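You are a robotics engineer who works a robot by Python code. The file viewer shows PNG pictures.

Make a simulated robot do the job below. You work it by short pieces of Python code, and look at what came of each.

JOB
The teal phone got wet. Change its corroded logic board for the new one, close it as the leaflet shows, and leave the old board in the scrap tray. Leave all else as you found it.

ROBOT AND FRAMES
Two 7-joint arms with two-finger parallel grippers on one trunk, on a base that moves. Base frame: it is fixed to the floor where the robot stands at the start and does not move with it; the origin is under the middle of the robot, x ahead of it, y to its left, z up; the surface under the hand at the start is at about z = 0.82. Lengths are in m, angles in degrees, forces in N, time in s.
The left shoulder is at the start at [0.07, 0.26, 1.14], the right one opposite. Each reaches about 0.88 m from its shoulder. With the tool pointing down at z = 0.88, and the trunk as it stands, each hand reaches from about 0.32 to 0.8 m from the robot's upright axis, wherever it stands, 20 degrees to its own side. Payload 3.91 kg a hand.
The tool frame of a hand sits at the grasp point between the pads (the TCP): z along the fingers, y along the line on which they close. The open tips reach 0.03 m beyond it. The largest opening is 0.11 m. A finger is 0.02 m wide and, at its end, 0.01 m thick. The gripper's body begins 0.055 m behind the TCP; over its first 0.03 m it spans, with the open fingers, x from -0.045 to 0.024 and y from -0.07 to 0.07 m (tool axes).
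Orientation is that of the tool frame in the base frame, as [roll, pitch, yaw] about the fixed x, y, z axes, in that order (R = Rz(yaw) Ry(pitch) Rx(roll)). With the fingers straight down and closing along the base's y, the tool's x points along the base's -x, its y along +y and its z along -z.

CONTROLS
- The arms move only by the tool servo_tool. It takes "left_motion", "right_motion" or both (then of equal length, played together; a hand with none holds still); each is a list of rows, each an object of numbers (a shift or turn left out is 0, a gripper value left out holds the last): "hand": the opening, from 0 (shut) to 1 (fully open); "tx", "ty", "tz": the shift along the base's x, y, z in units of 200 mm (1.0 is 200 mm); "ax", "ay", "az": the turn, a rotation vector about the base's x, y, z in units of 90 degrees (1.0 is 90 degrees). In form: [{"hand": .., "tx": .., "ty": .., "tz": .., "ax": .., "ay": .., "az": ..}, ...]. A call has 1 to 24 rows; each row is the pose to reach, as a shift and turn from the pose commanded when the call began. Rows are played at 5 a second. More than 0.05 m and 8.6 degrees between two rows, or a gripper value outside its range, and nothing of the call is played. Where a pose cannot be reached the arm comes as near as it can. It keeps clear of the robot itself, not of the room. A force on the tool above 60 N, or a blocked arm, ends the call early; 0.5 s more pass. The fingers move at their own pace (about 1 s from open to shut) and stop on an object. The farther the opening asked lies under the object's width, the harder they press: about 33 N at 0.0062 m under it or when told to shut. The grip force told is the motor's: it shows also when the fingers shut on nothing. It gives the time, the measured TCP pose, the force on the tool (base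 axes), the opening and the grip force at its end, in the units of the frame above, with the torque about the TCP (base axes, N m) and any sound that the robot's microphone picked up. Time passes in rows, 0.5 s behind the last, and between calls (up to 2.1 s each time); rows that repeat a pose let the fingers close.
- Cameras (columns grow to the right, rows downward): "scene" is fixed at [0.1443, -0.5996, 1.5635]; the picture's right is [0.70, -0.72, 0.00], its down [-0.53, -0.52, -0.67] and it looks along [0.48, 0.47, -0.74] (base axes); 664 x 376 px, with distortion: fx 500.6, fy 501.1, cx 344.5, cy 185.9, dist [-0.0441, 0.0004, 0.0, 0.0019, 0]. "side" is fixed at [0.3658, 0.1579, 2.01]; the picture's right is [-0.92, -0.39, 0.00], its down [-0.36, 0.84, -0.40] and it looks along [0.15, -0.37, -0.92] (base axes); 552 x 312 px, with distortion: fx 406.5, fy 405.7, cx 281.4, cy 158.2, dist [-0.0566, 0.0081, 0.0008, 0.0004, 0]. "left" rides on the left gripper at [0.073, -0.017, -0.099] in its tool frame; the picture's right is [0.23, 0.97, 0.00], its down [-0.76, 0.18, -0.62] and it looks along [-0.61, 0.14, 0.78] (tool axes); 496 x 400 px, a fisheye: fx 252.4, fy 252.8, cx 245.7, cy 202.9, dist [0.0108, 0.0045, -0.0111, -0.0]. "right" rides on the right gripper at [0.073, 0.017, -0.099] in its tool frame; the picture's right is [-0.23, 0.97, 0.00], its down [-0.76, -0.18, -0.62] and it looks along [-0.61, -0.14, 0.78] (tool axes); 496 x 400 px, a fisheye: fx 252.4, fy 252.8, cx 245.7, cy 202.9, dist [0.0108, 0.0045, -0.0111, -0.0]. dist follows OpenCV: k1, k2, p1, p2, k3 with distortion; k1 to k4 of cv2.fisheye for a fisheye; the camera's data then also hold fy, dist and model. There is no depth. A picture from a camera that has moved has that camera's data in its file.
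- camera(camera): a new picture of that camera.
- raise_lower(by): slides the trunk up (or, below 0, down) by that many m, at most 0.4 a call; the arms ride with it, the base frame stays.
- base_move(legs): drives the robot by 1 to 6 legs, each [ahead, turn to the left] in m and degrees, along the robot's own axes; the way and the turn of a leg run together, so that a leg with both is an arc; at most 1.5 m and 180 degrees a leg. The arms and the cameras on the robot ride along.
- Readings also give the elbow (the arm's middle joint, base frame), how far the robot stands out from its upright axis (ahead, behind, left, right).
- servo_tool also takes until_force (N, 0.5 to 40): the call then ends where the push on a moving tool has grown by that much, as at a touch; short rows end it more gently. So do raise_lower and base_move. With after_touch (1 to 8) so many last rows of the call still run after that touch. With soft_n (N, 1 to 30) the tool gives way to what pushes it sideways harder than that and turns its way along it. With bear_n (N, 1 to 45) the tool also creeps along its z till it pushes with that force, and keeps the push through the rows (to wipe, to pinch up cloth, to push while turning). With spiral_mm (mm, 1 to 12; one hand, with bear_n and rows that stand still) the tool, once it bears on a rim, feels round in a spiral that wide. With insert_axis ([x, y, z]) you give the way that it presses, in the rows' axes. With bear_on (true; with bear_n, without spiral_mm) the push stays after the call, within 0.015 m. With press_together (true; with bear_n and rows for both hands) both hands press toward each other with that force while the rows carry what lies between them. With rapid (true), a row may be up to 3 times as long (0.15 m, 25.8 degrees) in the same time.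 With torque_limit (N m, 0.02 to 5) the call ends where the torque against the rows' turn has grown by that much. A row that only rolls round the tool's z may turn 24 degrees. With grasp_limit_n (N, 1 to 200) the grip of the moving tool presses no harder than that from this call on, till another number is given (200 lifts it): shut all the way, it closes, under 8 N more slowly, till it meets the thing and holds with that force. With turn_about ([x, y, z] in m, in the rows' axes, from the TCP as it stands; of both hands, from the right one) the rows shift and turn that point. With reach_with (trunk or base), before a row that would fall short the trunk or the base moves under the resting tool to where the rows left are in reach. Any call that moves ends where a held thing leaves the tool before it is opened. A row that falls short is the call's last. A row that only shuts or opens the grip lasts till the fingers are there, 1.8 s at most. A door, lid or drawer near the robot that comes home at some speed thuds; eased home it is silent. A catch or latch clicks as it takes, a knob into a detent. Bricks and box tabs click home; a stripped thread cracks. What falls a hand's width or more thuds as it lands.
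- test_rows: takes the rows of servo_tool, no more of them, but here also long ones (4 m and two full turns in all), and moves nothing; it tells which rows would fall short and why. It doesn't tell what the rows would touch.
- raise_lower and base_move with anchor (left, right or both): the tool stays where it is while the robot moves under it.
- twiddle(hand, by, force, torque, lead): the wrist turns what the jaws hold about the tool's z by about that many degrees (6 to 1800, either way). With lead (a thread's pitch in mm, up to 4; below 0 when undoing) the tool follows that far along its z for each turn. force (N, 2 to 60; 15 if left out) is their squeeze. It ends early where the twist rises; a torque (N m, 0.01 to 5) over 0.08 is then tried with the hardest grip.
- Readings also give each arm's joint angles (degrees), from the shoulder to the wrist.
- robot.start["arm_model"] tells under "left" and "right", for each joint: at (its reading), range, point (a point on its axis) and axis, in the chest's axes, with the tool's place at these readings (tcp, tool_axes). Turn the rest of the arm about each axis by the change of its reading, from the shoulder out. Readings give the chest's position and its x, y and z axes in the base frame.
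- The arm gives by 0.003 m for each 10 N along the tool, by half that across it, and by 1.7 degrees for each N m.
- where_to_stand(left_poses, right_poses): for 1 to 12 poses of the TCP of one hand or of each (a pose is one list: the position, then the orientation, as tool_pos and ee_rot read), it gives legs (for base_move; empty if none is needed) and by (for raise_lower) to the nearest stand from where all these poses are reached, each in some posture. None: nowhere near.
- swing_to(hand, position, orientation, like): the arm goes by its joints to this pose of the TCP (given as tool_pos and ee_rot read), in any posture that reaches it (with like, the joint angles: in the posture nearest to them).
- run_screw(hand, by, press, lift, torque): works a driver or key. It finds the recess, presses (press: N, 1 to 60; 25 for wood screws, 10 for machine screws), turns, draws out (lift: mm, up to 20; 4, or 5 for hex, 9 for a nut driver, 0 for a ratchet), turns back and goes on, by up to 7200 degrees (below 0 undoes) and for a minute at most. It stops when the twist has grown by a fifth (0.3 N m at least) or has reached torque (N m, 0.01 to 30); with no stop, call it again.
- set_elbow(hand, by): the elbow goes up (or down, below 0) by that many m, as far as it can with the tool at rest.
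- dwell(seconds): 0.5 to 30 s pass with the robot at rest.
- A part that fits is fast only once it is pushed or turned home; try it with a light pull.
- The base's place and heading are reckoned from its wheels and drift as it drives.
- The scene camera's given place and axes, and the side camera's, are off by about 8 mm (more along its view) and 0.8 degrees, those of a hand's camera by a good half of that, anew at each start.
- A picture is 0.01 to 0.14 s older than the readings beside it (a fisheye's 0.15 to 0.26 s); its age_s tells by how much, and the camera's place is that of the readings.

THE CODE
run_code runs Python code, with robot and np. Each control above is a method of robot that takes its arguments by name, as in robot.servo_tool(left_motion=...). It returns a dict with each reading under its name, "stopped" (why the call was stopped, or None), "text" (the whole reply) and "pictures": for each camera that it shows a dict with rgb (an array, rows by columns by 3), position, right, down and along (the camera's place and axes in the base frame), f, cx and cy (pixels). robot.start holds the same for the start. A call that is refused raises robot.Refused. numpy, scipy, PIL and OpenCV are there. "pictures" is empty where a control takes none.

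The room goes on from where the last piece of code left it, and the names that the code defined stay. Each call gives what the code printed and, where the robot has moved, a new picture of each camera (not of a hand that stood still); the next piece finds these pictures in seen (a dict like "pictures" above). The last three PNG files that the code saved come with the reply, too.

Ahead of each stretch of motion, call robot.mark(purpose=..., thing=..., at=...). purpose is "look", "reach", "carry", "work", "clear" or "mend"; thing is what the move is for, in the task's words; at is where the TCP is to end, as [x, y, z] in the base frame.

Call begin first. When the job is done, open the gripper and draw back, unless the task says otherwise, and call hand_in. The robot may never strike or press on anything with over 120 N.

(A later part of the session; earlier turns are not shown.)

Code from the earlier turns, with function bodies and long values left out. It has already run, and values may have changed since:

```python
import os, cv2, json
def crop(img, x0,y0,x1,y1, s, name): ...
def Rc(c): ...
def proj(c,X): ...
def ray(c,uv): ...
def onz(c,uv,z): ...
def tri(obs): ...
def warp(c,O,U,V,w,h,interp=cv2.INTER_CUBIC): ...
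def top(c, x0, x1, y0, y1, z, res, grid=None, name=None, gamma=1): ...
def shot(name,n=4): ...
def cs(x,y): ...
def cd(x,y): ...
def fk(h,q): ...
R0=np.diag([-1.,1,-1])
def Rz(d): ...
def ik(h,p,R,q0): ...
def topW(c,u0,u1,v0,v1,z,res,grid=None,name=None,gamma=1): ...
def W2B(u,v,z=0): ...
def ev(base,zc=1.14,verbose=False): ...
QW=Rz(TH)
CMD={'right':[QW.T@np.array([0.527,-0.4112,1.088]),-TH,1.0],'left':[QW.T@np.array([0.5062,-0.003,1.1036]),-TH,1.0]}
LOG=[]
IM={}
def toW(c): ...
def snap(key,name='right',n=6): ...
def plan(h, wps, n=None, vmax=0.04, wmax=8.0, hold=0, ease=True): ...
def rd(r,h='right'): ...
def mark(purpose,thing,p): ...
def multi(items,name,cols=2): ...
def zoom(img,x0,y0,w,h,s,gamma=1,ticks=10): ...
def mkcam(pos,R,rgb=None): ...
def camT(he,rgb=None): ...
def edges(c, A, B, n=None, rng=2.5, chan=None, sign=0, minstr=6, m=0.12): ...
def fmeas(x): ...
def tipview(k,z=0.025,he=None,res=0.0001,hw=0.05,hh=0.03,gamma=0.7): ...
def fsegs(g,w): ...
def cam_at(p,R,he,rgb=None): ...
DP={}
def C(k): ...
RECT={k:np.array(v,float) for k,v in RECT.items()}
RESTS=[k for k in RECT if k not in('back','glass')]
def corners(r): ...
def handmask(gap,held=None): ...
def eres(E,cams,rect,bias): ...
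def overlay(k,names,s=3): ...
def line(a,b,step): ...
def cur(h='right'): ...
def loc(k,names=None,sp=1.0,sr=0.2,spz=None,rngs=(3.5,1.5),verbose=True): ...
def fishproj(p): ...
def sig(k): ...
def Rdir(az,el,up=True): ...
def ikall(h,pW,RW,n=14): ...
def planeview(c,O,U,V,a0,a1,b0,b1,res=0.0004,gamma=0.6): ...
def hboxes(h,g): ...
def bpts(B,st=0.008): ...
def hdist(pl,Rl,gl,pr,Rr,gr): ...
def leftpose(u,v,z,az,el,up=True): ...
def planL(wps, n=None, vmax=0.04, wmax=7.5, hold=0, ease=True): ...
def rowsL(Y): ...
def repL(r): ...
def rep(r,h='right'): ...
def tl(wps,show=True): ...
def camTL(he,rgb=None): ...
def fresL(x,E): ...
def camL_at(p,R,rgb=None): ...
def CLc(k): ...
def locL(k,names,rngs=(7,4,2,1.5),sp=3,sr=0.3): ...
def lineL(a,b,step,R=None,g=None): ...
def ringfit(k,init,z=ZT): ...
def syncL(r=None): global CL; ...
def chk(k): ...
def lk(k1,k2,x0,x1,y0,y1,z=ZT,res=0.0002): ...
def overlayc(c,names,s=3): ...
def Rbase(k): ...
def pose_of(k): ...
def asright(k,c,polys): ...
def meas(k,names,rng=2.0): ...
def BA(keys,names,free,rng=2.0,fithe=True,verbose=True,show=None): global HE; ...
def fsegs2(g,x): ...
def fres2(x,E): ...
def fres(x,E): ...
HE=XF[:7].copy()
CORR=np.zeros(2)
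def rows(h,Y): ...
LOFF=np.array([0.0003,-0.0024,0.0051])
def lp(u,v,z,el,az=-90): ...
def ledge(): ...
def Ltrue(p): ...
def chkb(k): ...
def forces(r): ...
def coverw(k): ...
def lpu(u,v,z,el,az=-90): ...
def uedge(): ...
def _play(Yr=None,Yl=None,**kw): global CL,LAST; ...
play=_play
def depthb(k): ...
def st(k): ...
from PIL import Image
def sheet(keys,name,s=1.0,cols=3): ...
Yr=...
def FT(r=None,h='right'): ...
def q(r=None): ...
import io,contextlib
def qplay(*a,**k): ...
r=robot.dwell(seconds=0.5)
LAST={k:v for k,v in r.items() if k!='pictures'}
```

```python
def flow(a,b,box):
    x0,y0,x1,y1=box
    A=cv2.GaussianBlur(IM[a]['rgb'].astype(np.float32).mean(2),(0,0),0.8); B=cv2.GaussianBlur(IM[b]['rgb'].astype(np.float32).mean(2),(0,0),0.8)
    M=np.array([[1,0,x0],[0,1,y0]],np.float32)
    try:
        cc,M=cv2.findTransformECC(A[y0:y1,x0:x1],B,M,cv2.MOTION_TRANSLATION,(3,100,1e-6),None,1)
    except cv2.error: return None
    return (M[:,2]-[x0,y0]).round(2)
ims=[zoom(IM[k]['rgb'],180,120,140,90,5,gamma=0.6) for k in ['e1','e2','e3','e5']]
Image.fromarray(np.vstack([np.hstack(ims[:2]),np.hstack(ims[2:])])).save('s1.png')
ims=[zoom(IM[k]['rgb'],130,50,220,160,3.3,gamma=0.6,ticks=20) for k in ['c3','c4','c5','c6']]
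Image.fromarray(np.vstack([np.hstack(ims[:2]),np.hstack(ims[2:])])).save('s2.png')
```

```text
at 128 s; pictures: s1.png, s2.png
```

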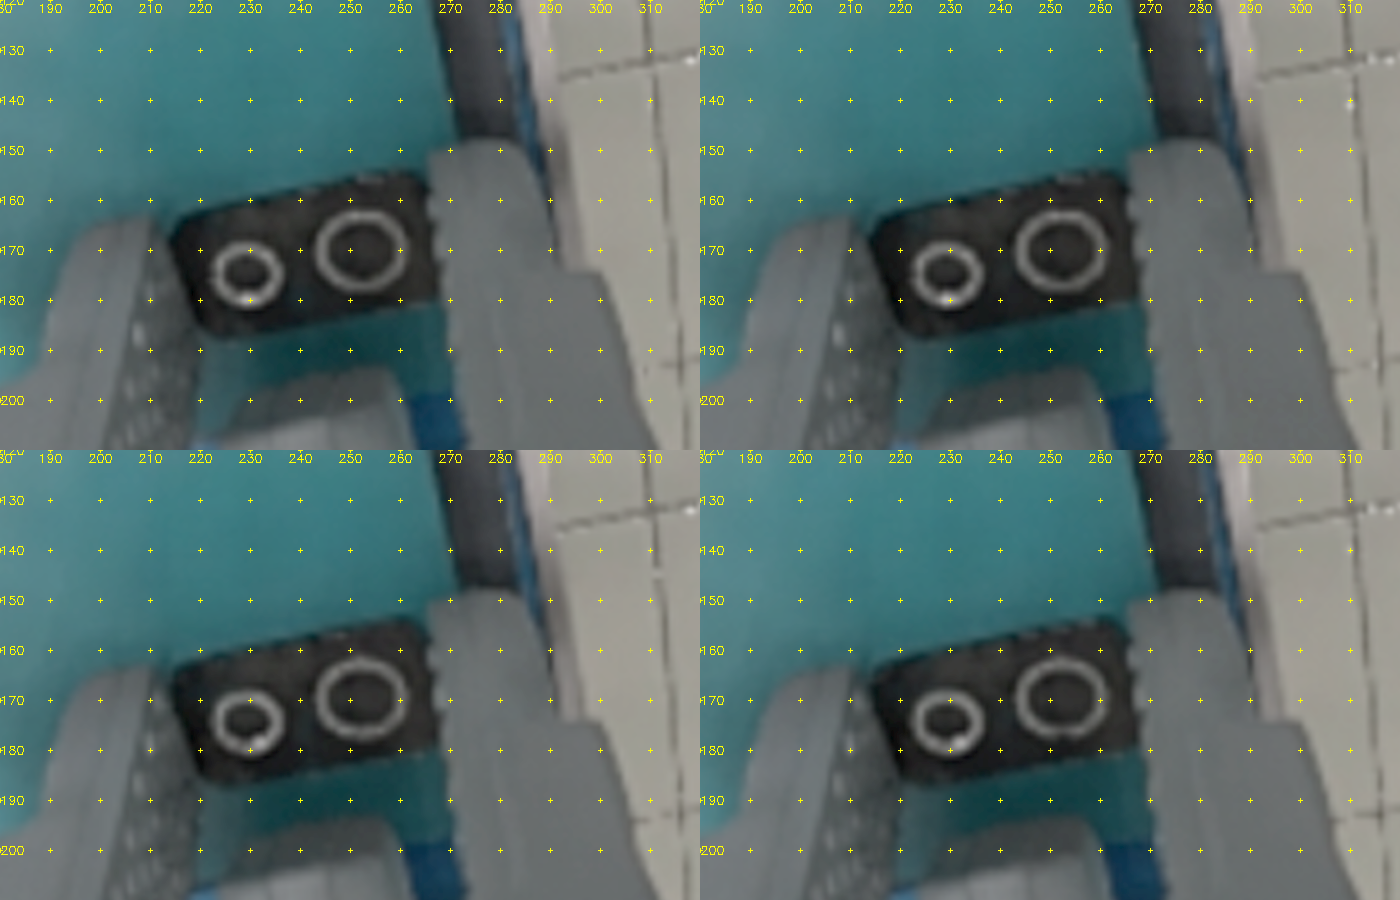

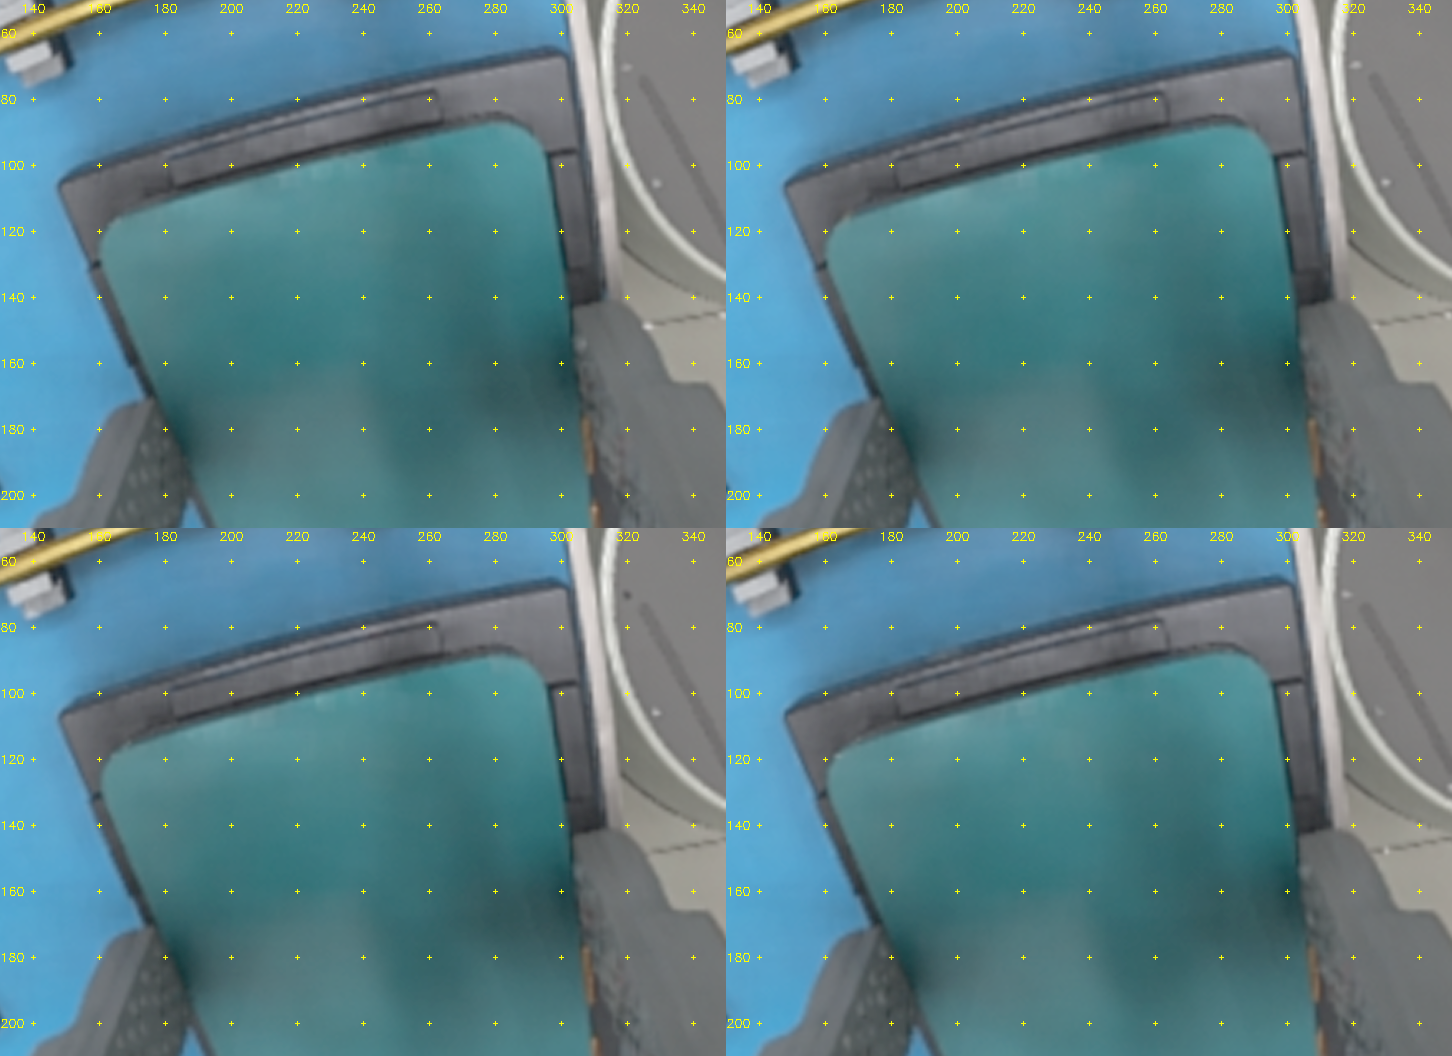

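```python
B={'glass':(218,158,264,184),'ringS':(221,167,238,183),'ringL':(242,160,263,180),'fingerR':(264,144,292,165),'fingerL':(190,158,212,180),'lefttip':(222,188,262,204)}
for a,b in [('e0','e1'),('e1','e2'),('e2','e3'),('e3','e4'),('e4','e5')]:
    print(a,b,{n:flow(a,b,x) for n,x in B.items()})
for k in ['e1','e2','e3','e5']:
    c=C(k); print(k,proj(c,np.array([[0.5036,0.0383,0.8545],[0.4845,0.02,0.853],[0.5565,0.02,0.853]])).round(2))
for k in ['e0','e1','e2','e3','e4','e5']:
    try: print(k,ringfit(k))
    except Exception as e: print(k,e)
B={'covNR':(272,82,298,105),'covFR':(157,110,178,130),'holdNR':(290,62,306,76),'holdFR':(144,98,162,116),'cradle':(128,58,155,80),'glass':(268,250,312,264)}
for a,b in [('c3','c4'),('c4','c5'),('c5','c6'),('c6','c8')]:
    print(a,b,{n:flow(a,b,x) for n,x in B.items()})
```

```text
e0 e1 {'glass': array([-0.  ,  0.01]), 'ringS': array([0.01, 0.  ]), 'ringL': array([-0.02, -0.  ]), 'fingerR': array([-0.03, -0.03]), 'fingerL': array([ 0.02, -0.09]), 'lefttip': array([-0.14,  0.04])}
e1 e2 {'glass': array([-0.02,  0.  ]), 'ringS': array([-0.  ,  0.01]), 'ringL': array([-0.02,  0.01]), 'fingerR': array([-0.08,  0.08]), 'fingerL': array([-0.05,  0.01]), 'lefttip': array([-0.33,  0.11])}
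e2 e3 {'glass': array([ 0.15, -0.44]), 'ringS': array([ 0.2 , -0.53]), 'ringL': array([ 0.05, -0.41]), 'fingerR': array([ 0.12, -0.05]), 'fingerL': array([ 0.07, -0.31]), 'lefttip': array([-0.51, -0.55])}
e3 e4 {'glass': array([ 0.02, -0.03]), 'ringS': array([ 0.01, -0.03]), 'ringL': array([-0.02, -0.06]), 'fingerR': array([-0.06,  0.02]), 'fingerL': array([0.02, 0.05]), 'lefttip': array([-0.06, -0.05])}
e4 e5 {'glass': array([-0.01,  0.02]), 'ringS': array([-0.01,  0.02]), 'ringL': array([-0.01,  0.03]), 'fingerR': array([-0.01,  0.02]), 'fingerL': array([ 0.01, -0.03]), 'lefttip': array([0.05, 0.02])}
e1 [[241.56 171.59]
 [268.4  134.39]
 [147.1  163.79]]
e2 [[241.49 171.57]
 [268.35 134.4 ]
 [147.1  163.68]]
e3 [[241.37 171.15]
 [268.09 134.16]
 [147.4  163.33]]
e5 [[241.24 171.21]
 [267.95 134.24]
 [147.29 163.39]]
e0 ringfit() missing 1 required positional argument: 'init'
e1 ringfit() missing 1 required positional argument: 'init'
e2 ringfit() missing 1 required positional argument: 'init'
e3 ringfit() missing 1 required positional argument: 'init'
e4 ringfit() missing 1 required positional argument: 'init'
e5 ringfit() missing 1 required positional argument: 'init'
c3 c4 {'covNR': array([0.43, 0.77]), 'covFR': array([0.07, 0.47]), 'holdNR': array([0.38, 0.54]), 'holdFR': array([0.15, 0.35]), 'cradle': array([-0.03,  0.33]), 'glass': array([0.34, 0.68])}
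c4 c5 {'covNR': array([-0.16,  0.31]), 'covFR': array([0.45, 0.66]), 'holdNR': array([-0.26,  0.73]), 'holdFR': array([0.43, 0.68]), 'cradle': array([0.32, 0.78]), 'glass': array([ 0.18, -0.12])}
c5 c6 {'covNR': array([-0.27, -0.48]), 'covFR': array([-0.11, -0.87]), 'holdNR': array([-0.43, -0.65]), 'holdFR': array([-0.23, -0.54]), 'cradle': array([-0.04, -0.54]), 'glass': array([ 0.05, -0.86])}
c6 c8 {'covNR': array([0.98, 2.2 ]), 'covFR': array([2.13, 1.66]), 'holdNR': array([0.56, 2.42]), 'holdFR': array([2.03, 1.6 ]), 'cradle': array([1.95, 2.01]), 'glass': array([ 1.1 , -0.35])}
at 128 s; pictures: none, as the robot has not moved
```

```python
mark('look','back cover of the teal phone',[0.5212,-0.0455,0.8755])
Y=line(cur(),[0.5212,-0.0495,0.8755,90,0],0.0015); r=qplay(np.vstack([Y,Y[-1:],Y[-1:]]),grasp_limit_n=10)
for v in (-0.051,-0.0525,-0.054):
    Y=line(cur(),[0.5212,v,0.8755,90,0],0.0015); r=qplay(np.vstack([Y,Y[-1:]]))
r=robot.dwell(seconds=1.0); q(r)
```

```text
t128.8 cmd [521.2 -49.5 875.5] read [524.7 -49.  877. ] F [ 0.4 -1.6  9.4] T [-0.02 -0.03 -0.07] gap 0.2 G 26.0 FL [0.1 3.7 0.8] 
t129.2 cmd [521.2 -51.  875.5] read [524.6 -49.2 877. ] F [0.5 1.8 8.6] T [ 0.04 -0.08  0.  ] gap 0.2 G 25.9 FL [0.7 2.9 0.6] 
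t129.8 cmd [521.2 -52.5 875.5] read [524.6 -49.3 877. ] F [0.8 4.1 7.9] T [ 0.1  -0.01 -0.02] gap 0.2 G 25.2 FL [0.4 3.6 1.3] 
t130.4 cmd [521.2 -54.  875.5] read [524.5 -50.3 877.7] F [0.  5.3 8. ] T [0.11 0.02 0.02] gap 0.2 G 25.8 FL [0.6 4.3 0.8] 
t131.4 cmd [521.2 -54.  875.5] read [524.6 -50.5 877.6] F [-0.2  4.8  7.6] T [0.14 0.02 0.01] gap 0.2 G 26.3 FL [0.2 3.8 0.3]
at 131 s; pictures: scene, side
```

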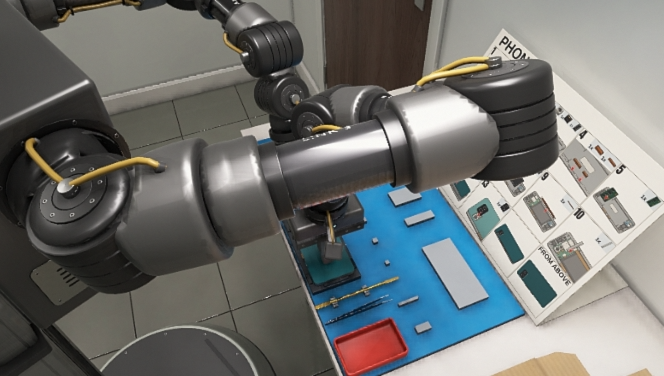

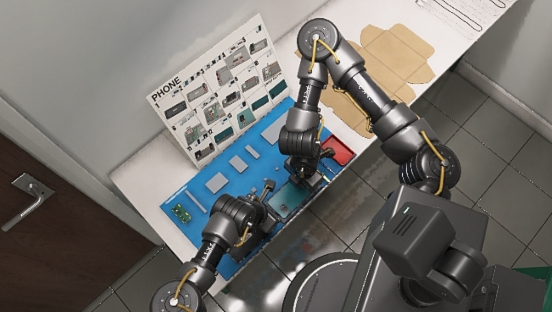

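```python
mark('reach','camera glass of the teal phone',[0.5036,0.0383,0.8800])
w=[]
for (u,v,z,el) in [(527,81,848,65),(524,78,857,56),(512,63,859,35),(504.6,57.5,857,25)]:
    p,R=lp(u,v,z,el); w.append((p,R,0.0))
Yl=planL(w,n=12,hold=1)
CORR[:]=(-0.1,-0.2)
Yr=plan('right',[(0.5212,-0.051,0.882,90,0.005),(0.517,-0.04,0.886,90,0.02),(0.506,0.02,0.886,90,0.038),(0.5036,0.0380,0.8815,90,0.038)],n=12,hold=1)
Yr=np.vstack([Yr[:2],Yr[2:3],Yr[2:3]*0.5+Yr[3:4]*0.5,Yr[3:]]); Yl=Yl+[Yl[-1]]*(len(Yr)-len(Yl))
for y,l in zip(Yr,Yl):
    print((y[:3]*1000).round(1),round(y[4]*1000),((l[0]+LOFF-l[1][:,0]*0.0096+l[1][:,2]*0.030)*1000).round(1),round(hdist(l[0],l[1],l[2],y[:3],Rz(y[3])@R0,y[4]),1))
```

```text
[521.2 -53.5 878.2] 1 [527.   80.5 846.7] 43.0
[521.2 -52.1 880.7] 3 [526.8  81.  850.1] 46.7
[520.8 -49.5 883.2] 8 [525.7  79.9 854.2] 50.2
[519.5 -46.3 884.4] 12 [524.  78. 857.] 55.5
[518.1 -43.2 885.7] 17 [522.   75.3 857.6] 61.5
[515.5 -34.3 886. ] 23 [519.5  71.8 858.1] 62.1
[513.  -22.4 886. ] 29 [516.6  68.1 858.5] 59.7
[510.5  -8.8 886. ] 33 [513.8  64.8 858.8] 55.4
[508.4   4.5 886. ] 36 [511.2  62.3 859. ] 42.0
[506.6  15.7 886. ] 38 [508.8  60.4 858.6] 30.1
[505.4  24.5 885.6] 38 [506.6  58.8 857.8] 21.1
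[504.4  31.6 883.7] 38 [504.6  57.5 857. ] 14.2
[503.6  38.  881.5] 38 [504.6  57.5 857. ] 8.1
[503.6  38.  881.5] 38 [504.6  57.5 857. ] 8.1
at 131 s; pictures: none, as the robot has not moved
```

```python
p,R=lp(504.6,57.5,848.5,25)
Yl2=Yl[:-2]+[(p+[0,0,0.005],R,0.0),(p+[0,0,0.002],R,0.0),(p,R,0.0),(p,R,0.0)]
Yr2=np.vstack([Yr,Yr[-1:],Yr[-1:]])
r=play(Yr2,Yl2)
snap('h0',n=4); IM['h0']['held']=(-0.03,0.02,-0.03,0.03); loc('h0',RESTS,3,0.4,3)
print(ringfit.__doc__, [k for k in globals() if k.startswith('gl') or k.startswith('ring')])
Image.fromarray(tipview('h0',he=HE,hw=0.035,hh=0.025,res=0.0001)).save('s1.png')
```

```text
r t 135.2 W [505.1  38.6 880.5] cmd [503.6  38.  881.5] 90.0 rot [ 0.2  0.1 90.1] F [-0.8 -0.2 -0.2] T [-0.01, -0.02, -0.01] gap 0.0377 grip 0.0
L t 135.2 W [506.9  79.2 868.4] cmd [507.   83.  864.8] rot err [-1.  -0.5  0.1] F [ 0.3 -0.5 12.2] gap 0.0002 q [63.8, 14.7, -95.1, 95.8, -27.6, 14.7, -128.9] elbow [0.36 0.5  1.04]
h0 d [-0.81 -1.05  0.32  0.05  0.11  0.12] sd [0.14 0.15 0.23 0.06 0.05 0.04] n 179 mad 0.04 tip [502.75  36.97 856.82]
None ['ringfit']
at 135 s; pictures: scene, right, left, side, s1.png
```

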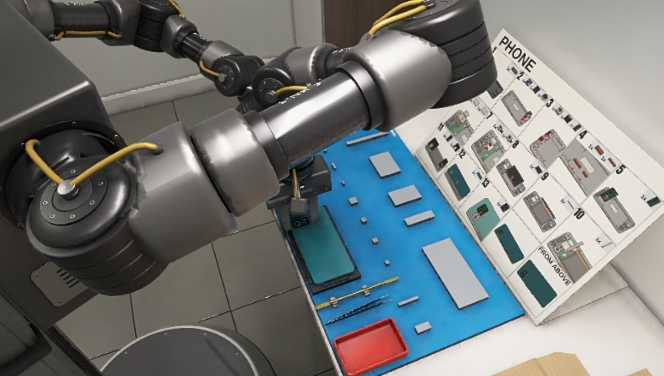

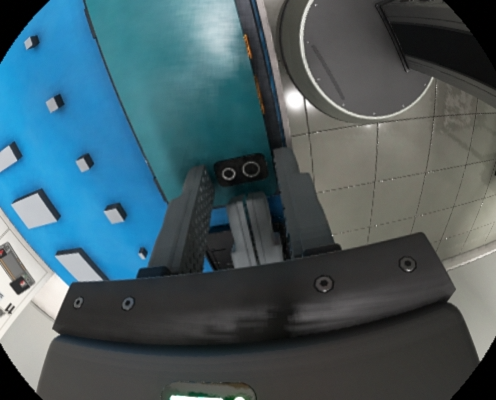

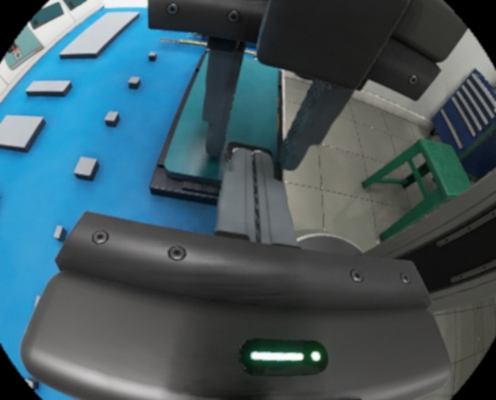

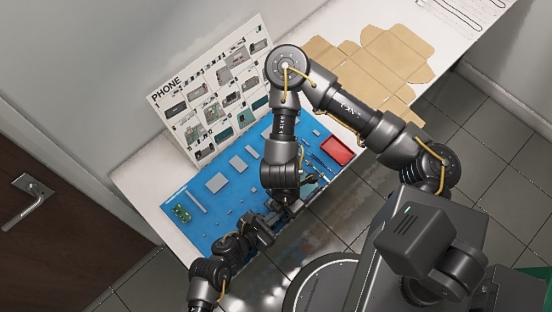

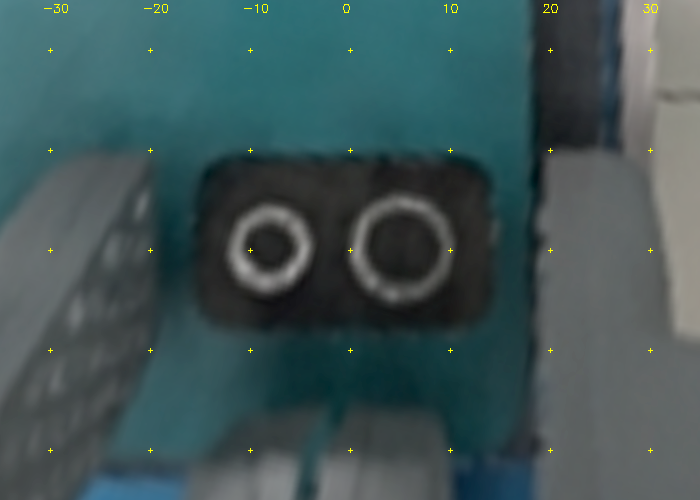

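```python
def sg(k):
    c=snap(k,n=4); IM[k]['held']=(-0.03,0.02,-0.03,0.03); a=loc(k,RESTS,spz=4,sp=2,sr=0.4,verbose=False)
    rf=ringfit(k,[(0,-8,3.6),(0,5,4.8)]); print('  ',k,'tip',(a*1000).round(2),DP[k][3:].round(2),rf)
sg('h0b')
Y=np.array([[0.5041,0.0384,0.880,90,0.0345],[0.5043,0.0386,0.8785,90,0.0345],[0.5043,0.0386,0.8772,90,0.0345],[0.5043,0.0386,0.8772,90,0.0345]])
r=qplay(Y); sg('h1')
r=qplay(np.array([[0.5043,0.0386,0.8772,90,0.0]]*3),grasp_limit_n=10); sg('h2')
```

```text
h0b tip [502.75  36.97 856.81] [0.05 0.11 0.12] [array([ 0.3 , -8.05,  3.34]), array([0.26, 5.17, 4.5 ])]
t136.1 cmd [504.3  38.6 877.2] read [506.9  39.  878.2] F [-0.  -0.7  1.5] T [ 0.01 -0.04  0.  ] gap 34.7 G 0.1 FL [ 0.1  1.2 11.6] 
   h1 tip [504.25  39.03 853.1 ] [0.04 0.08 0.11] [array([ 0.17, -7.32,  3.42]), array([0.14, 6.27, 4.61])]
t137.3 cmd [504.3  38.6 877.2] read [506.4  39.3 878.2] F [ 0.6 -1.   2.8] T [0.01 0.02 0.02] gap 30.4 G 9.5 FL [-0.1  0.2 11.8] 
   h2 tip [503.81  39.24 852.99] [-0.03 -0.17  0.15] [array([ 0.36, -7.78,  3.42]), array([0.34, 5.86, 4.63])]
at 137 s; pictures: scene, right, side
```

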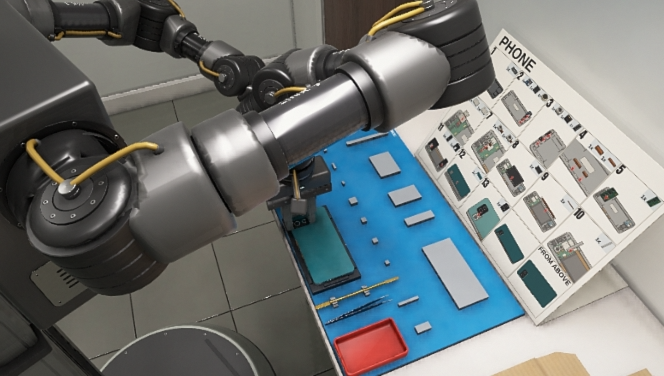

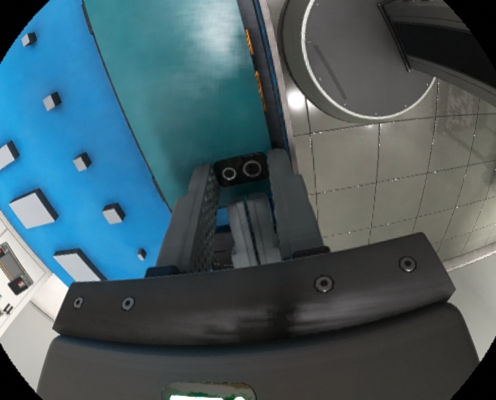

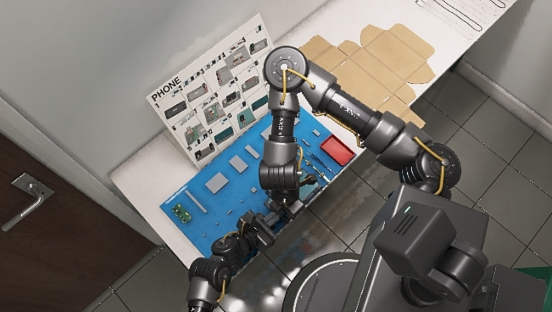

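```python
mark('work','camera glass of the teal phone',[0.5043,0.0386,0.881])
for i,(v,z) in enumerate([(0.0386,0.8782),(0.0374,0.8782),(0.0362,0.8782)]):
    r=qplay(np.array([[0.5043,v,z,90,0.0]]*3)); sg('h%d'%(3+i))
    if r['stopped']: break
```

```text
t138.0 cmd [504.3  38.6 878.2] read [506.4  39.3 878.3] F [ 1.4 -0.2  0.2] T [ 0.01 -0.01  0.02] gap 30.4 G 9.3 FL [-0.4 -0.  12.5] 
   h3 tip [503.69  39.21 853.16] [-0.03 -0.15  0.14] [array([ 0.39, -7.78,  3.41]), array([0.37, 5.86, 4.63])]
t138.7 cmd [504.3  37.4 878.2] read [507.3  38.4 877.8] F [0.5 1.  0. ] T [ 0.01  0.   -0.01] gap 30.4 G 8.6 FL [-0.1 -0.2 12. ] 
   h4 tip [503.68  38.22 853.35] [-0.   -0.13  0.14] [array([-0.58, -7.66,  3.4 ]), array([-0.58,  5.89,  4.61])]
t139.4 cmd [504.3  36.2 878.2] read [507.3  38.2 877.5] F [-1.2  0.4  1.7] T [0.03 0.02 0.02] gap 30.4 G 9.0 FL [ 0.1 -0.4 11.5] 
   h5 tip [503.68  37.99 853.23] [ 0.   -0.04  0.13] [array([-0.86, -7.71,  3.41]), array([-0.88,  5.86,  4.61])]
at 139 s; pictures: scene, side
```

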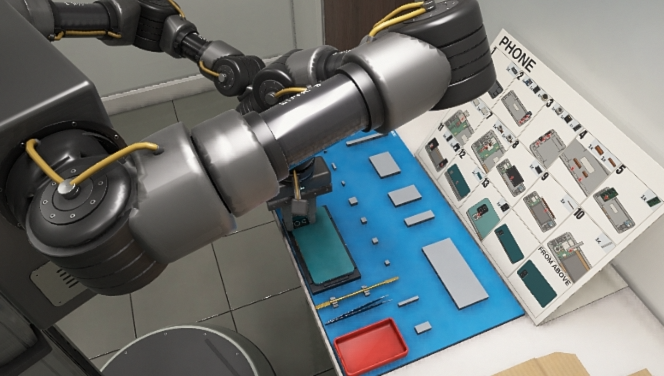

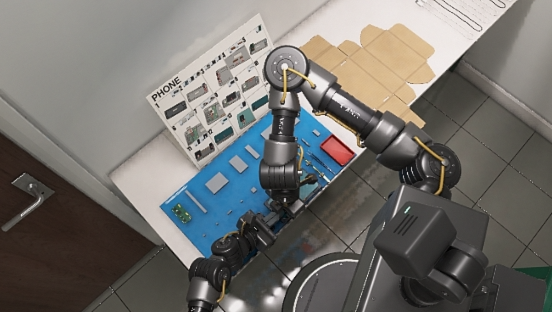

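```python
mark('look','camera glass of the teal phone',[0.5085,0.0392,0.8782])
Y=np.array([[0.5043,0.0362,0.8783,90,0.035],[0.5043,0.0362,0.8783,90,0.035],[0.5060,0.0362,0.8783,90,0.035],[0.5080,0.0362,0.8783,90,0.035],[0.5090,0.0362,0.8783,90,0.035],[0.5090,0.0362,0.8783,90,0.035],[0.5090,0.0362,0.8783,90,0.035]])
r=qplay(Y); sg('h6')
if not r['stopped']:
  for i,v in enumerate([0.0377,0.0392]):
    r=qplay(np.array([[0.5090,v,0.8783,90,0.035]]*3)); sg('h%d'%(7+i))
    if r['stopped']: break
```

```text
t141.2 cmd [509.   36.2 878.3] read [509.7  38.  877.6] F [-2.9 -0.7 -0.1] T [-0.01  0.09  0.01] gap 35.9 G 1.3 FL [ 0.3  0.4 12.1] 
   h6 tip [506.34  37.34 853.46] [-0.03  0.13  0.19] [array([-0.45, -7.43,  3.19]), array([1.14, 3.7 , 5.18])]
t141.9 cmd [509.   37.7 878.3] read [509.9  38.3 877.4] F [-4.  -1.5  1.5] T [-0.04  0.08 -0.01] gap 35.9 G 1.7 FL [-0.   0.5 11. ] 
   h7 tip [506.57  37.62 853.28] [-0.09  0.17  0.17] [array([-0.1 , -7.51,  3.21]), array([0.97, 3.84, 5.03])]
t142.7 cmd [509.   39.2 878.3] read [509.2  40.5 877.1] F [-3.7  0.   0.5] T [-0.    0.11 -0.01] gap 35.9 G 1.3 FL [-0.5  0.5 11.9] 
   h8 tip [506.67  40.14 853.39] [-0.07  0.15  0.16] [array([ 0.46, -8.16,  3.15]), array([1.46, 5.75, 4.75])]
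at 143 s; pictures: scene, right, side
```

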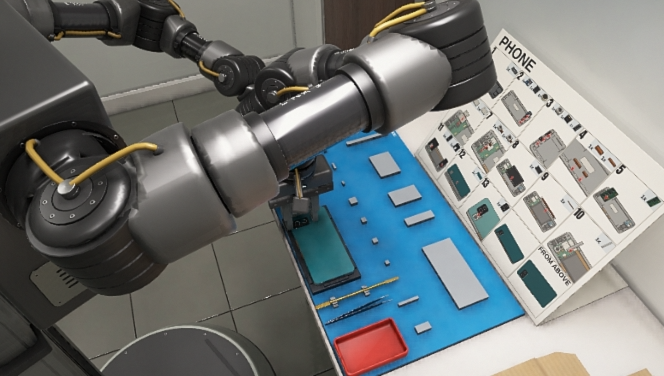

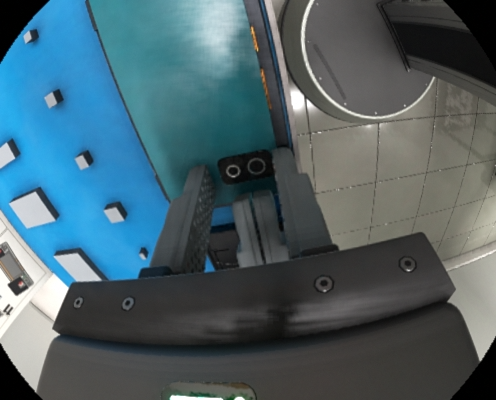

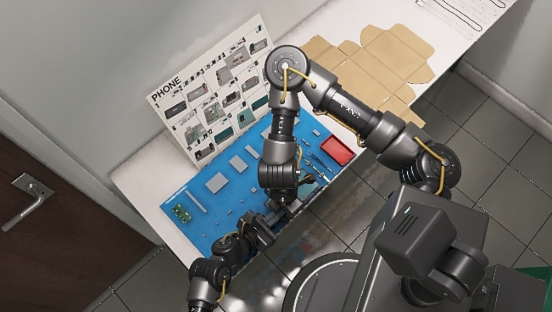

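```python
mark('look','camera glass of the teal phone',[0.508,0.036,0.877])
Y=np.array([[0.5060,0.038,0.8795,90,0.035],[0.5040,0.0365,0.882,90,0.035],[0.503,0.036,0.8825,90,0.02],[0.503,0.036,0.8825,90,0.006],[0.503,0.036,0.8825,90,0.006],[0.503,0.036,0.880,90,0.006],[0.503,0.036,0.878,90,0.006],[0.503,0.036,0.8765,90,0.006],[0.503,0.036,0.8765,90,0.006],[0.503,0.036,0.8765,90,0.006]])
def sq(k,held=(-0.03,0.02,-0.03,0.03)):
    c=snap(k,n=4); IM[k]['held']=held; a=loc(k,RESTS,spz=4,sp=3,sr=0.4,verbose=False); print('  ',k,'tip',(a*1000).round(2),DP[k][3:].round(2)); return a*1000
r=qplay(Y); sq('h9')
if not r['stopped']:
  for i,v in enumerate([0.0345,0.033,0.0315]):
    r=qplay(np.array([[0.503,v,0.8765,90,0.006]]*4)); sq('h%d'%(10+i))
    if r['stopped']: break
```

```text
t146.3 cmd [503.   36.  876.5] read [505.9  38.6 878.5] F [ 2.3 -1.2 10.7] T [-0.06 -0.04 -0.03] gap 7.4 G 2.3 FL [-1.6  0.1 11.6] 
   h9 tip [503.16  37.75 854.61] [ 0.16 -0.21  0.1 ]
t147.2 cmd [503.   34.5 876.5] read [505.8  38.5 878.5] F [ 2.   2.7 10.4] T [ 0.03 -0.04 -0.06] gap 7.4 G 2.6 FL [-1.9 -0.8 11.5] 
   h10 tip [503.29  34.63 854.33] [ 0.3  -0.26 -0.  ]
t148.1 cmd [503.   33.  876.5] read [505.7  38.3 878.5] F [ 2.8  5.4 10. ] T [ 0.14 -0.07 -0.03] gap 7.4 G 2.2 FL [-1.8 -1.2 11.4] 
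   h11 tip [503.41  33.19 854.09] [ 0.44 -0.34 -0.05]
t149.0 cmd [503.   31.5 876.5] read [504.9  37.  878.5] F [2.  7.  9.5] T [ 0.19 -0.05 -0.03] gap 6.8 G 0.5 FL [-0.2  0.1 11.4] 
   h12 tip [503.07  31.7  853.94] [ 0.47 -0.33 -0.13]
at 149 s; pictures: scene, right, side
```

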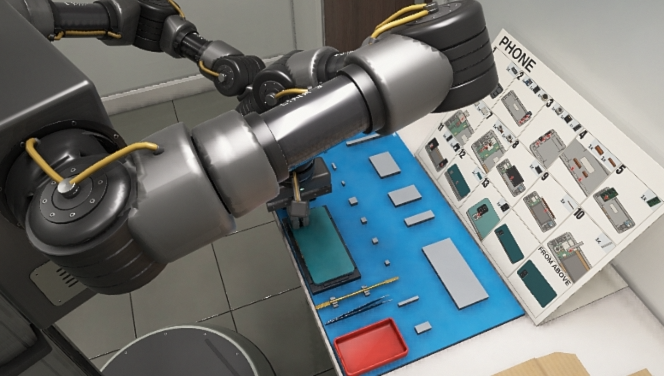

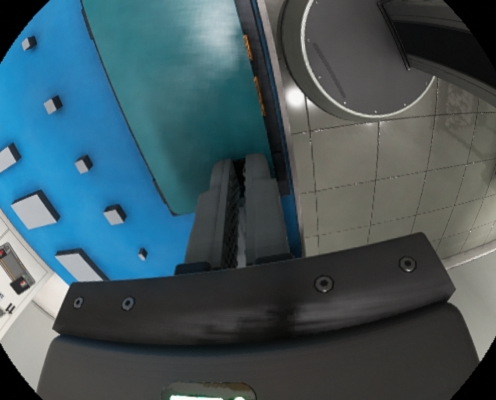

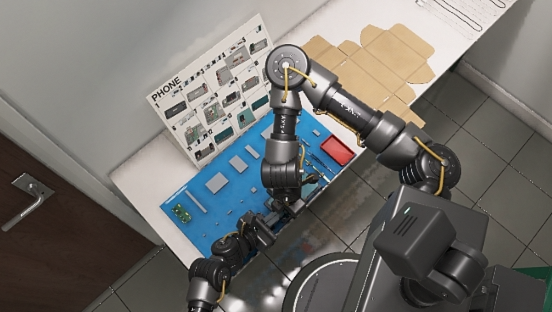

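```python
mark('work','camera glass of the teal phone',[0.5036,0.0225,0.8785])
Y=np.array([[0.503,0.0335,0.879,90,0.006],[0.5033,0.030,0.882,90,0.002],[0.5036,0.021,0.882,90,0.001],[0.5036,0.0168,0.880,90,0.001],[0.5036,0.0168,0.8778,90,0.001],[0.5036,0.0168,0.8778,90,0.001],[0.5036,0.0168,0.8778,90,0.001]])
CORR[:]=(-0.1,0.1)
r=qplay(Y); sq('i0')
Y=line(cur(),[0.5036,0.0240,0.8778,90,0.001],0.0015); Y=np.vstack([Y,Y[-1:],Y[-1:],Y[-1:]])
r=qplay(Y)
```

```text
t150.5 cmd [503.6  16.8 877.8] read [505.3  17.3 876.7] F [-0.3 -0.   1.4] T [-0.01 -0.    0.03] gap 0.2 G 0.6 FL [ 0.1  0.1 11. ] 
   i0 tip [502.77  17.3  853.07] [ 0.26 -0.05  0.18]
t152.2 cmd [503.6  24.  877.8] read [505.9  21.2 877.8] F [-0.9 -9.7  4. ] T [-0.22  0.02  0.02] gap 0.2 G 1.0 FL [ 0.1  0.4 11.1]
at 152 s; pictures: scene, right, side
```

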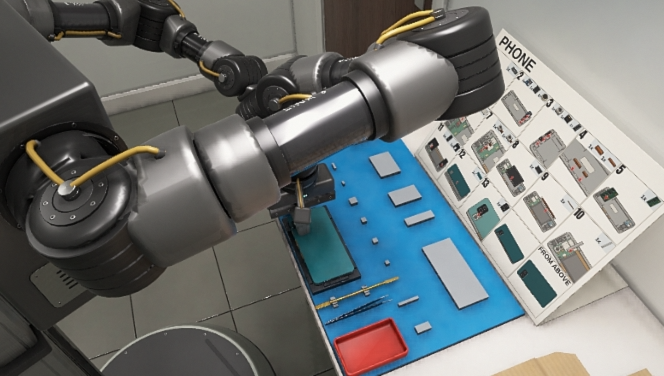

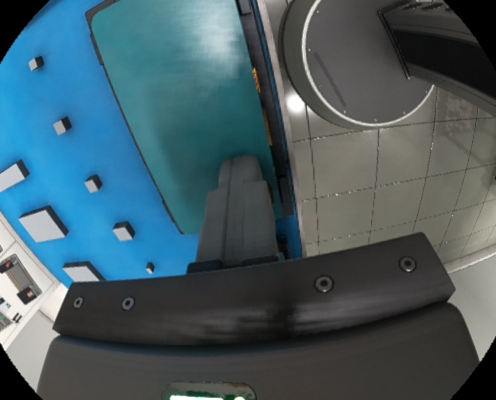

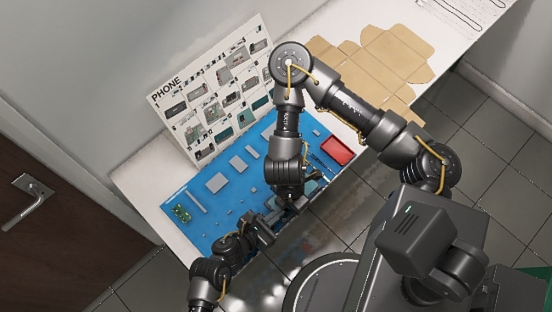

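```python
def sq(k,held=(-0.03,0.02,-0.03,0.03)):
    c=snap(k,n=4); IM[k]['held']=held
    rd=QW.T@np.array(LAST['right_tool_pos'])*1000-np.array([2.6,1.0,-0.5]); cm=IM[k]['cmd']
    if np.linalg.norm(rd-cm[0]*1000)>2: IM[k]['cmd']=[rd/1000,cm[1],cm[2]]
    a=loc(k,RESTS,spz=4,sp=3,sr=0.4,verbose=False); print('  ',k,'tip',(a*1000).round(2),DP[k][3:].round(2)); return a*1000
sq('i1')
for i,z in enumerate([0.8790,0.8800,0.8810,0.8820]):
    r=qplay(np.array([[0.5036,0.024,z,90,0.001]]*4)); sq('i%d'%(2+i))
    if r['stopped'] or abs(FT(r)[0][1])<4: break
```

```text
i1 tip [502.86  20.11 852.98] [-0.41 -0.01  0.16]
t153.1 cmd [503.6  24.  879. ] read [506.   26.  878.5] F [-0.1 -0.2  0.1] T [ 0.04 -0.02  0.01] gap 0.2 G 0.2 FL [ 0.5  0.3 11.8] 
   > heard: pop
   i2 tip [503.09  24.67 853.41] [ 0.19 -0.06  0.2 ]
at 153 s; pictures: scene, right, side
```

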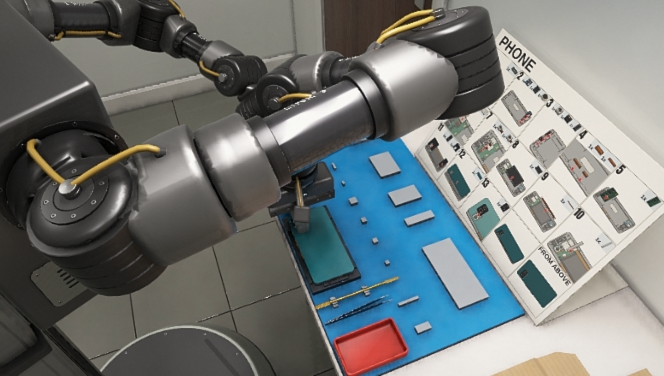

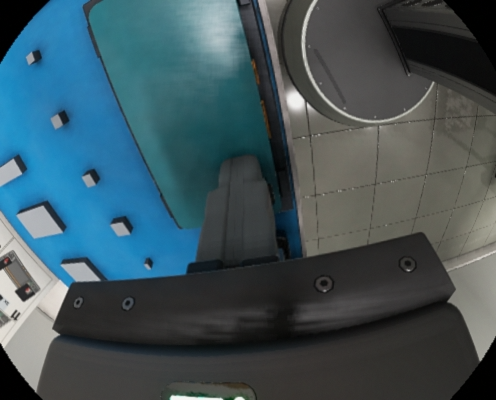

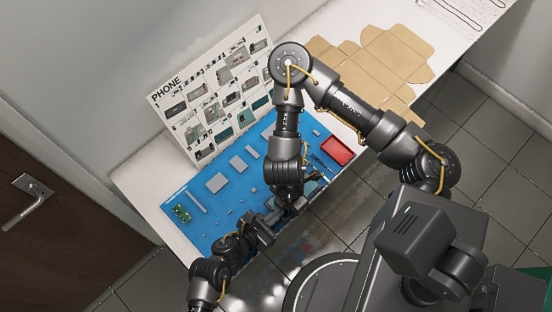

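```python
print(LAST['text'][-200:])
c=snap('l20','left',6)
Image.fromarray(zoom(c['rgb'],150,60,180,160,6,gamma=0.6,ticks=20)).save('s1.png')
Image.fromarray(zoom(IM['i2']['rgb'],150,120,180,160,6,gamma=0.6,ticks=20)).save('s2.png')
```

```text
0.1216, -0.0024, 0.1]
stands out: [0.512, 0.284, 0.387, 0.444]
chest position: [0.1211, -0.0005, 1.2044]
chest axes: [[1.0, 0.0002, 0.0006], [-0.0002, 1.0, -0.0001], [-0.0006, 0.0001, 1.0]]
heard: pop
at 153 s; pictures: s1.png, s2.png
```

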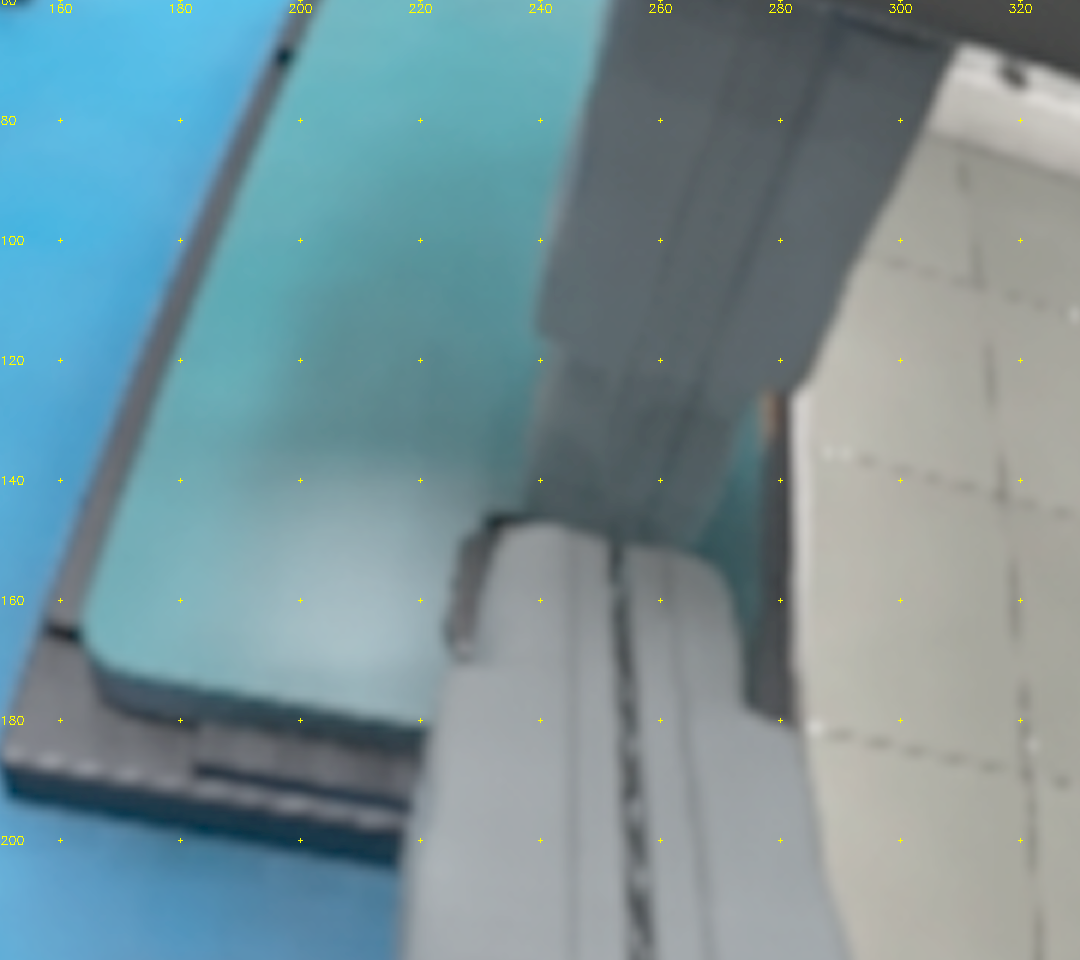

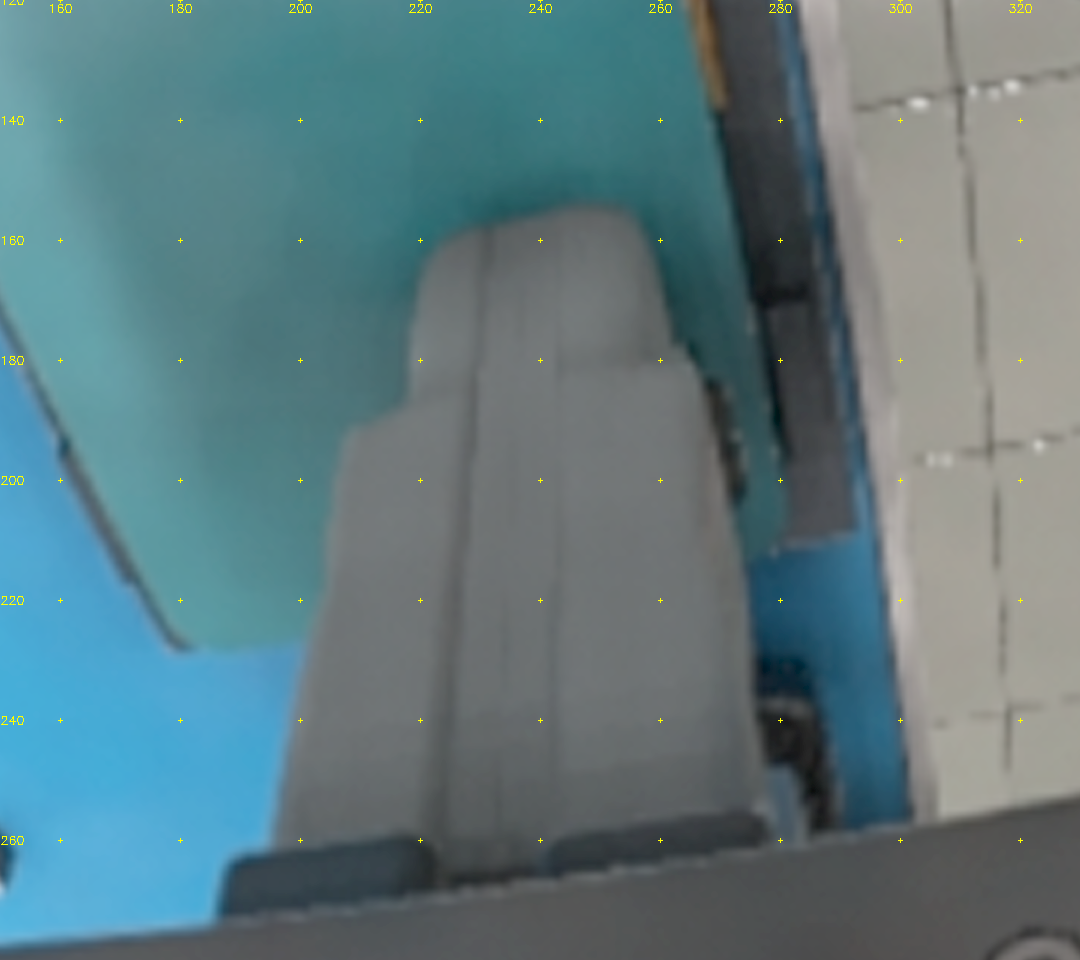

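```python
mark('reach','camera glass of the teal phone',[0.5036,0.043,0.883])
p,R=lp(504.6,60,859,25); p2,R2=lp(506,85,872,27)
Yl=planL([(p,R,0.0),(p2,R2,0.0)],n=5,hold=2)
Y=np.array([[0.5036,0.0225,0.881,90,0.001],[0.5036,0.023,0.884,90,0.015],[0.5036,0.029,0.885,90,0.03],[0.5038,0.037,0.8845,90,0.038],[0.504,0.043,0.883,90,0.038],[0.504,0.043,0.883,90,0.038],[0.504,0.043,0.883,90,0.038],[0.504,0.043,0.883,90,0.038]])
CORR[:]=(-0.1,0.05)
r=qplay(Y,Yl); sq('i3')
im=top(C('i3'),0.475,0.565,0.0,0.08,0.8545,0.0001,grid=0.01,gamma=0.7); Image.fromarray(im).save('s1.png')
```

```text
t154.8 cmd [504.  43. 883.] read [506.4  43.6 881.6] F [ 0.   0.2 -0.2] T [ 0.   -0.01  0.  ] gap 37.3 G 0.0 FL [-0.2  0.   0.2] 
   i3 tip [503.64  43.53 857.66] [-0.1   0.09  0.15]
at 155 s; pictures: scene, right, left, side, s1.png
```

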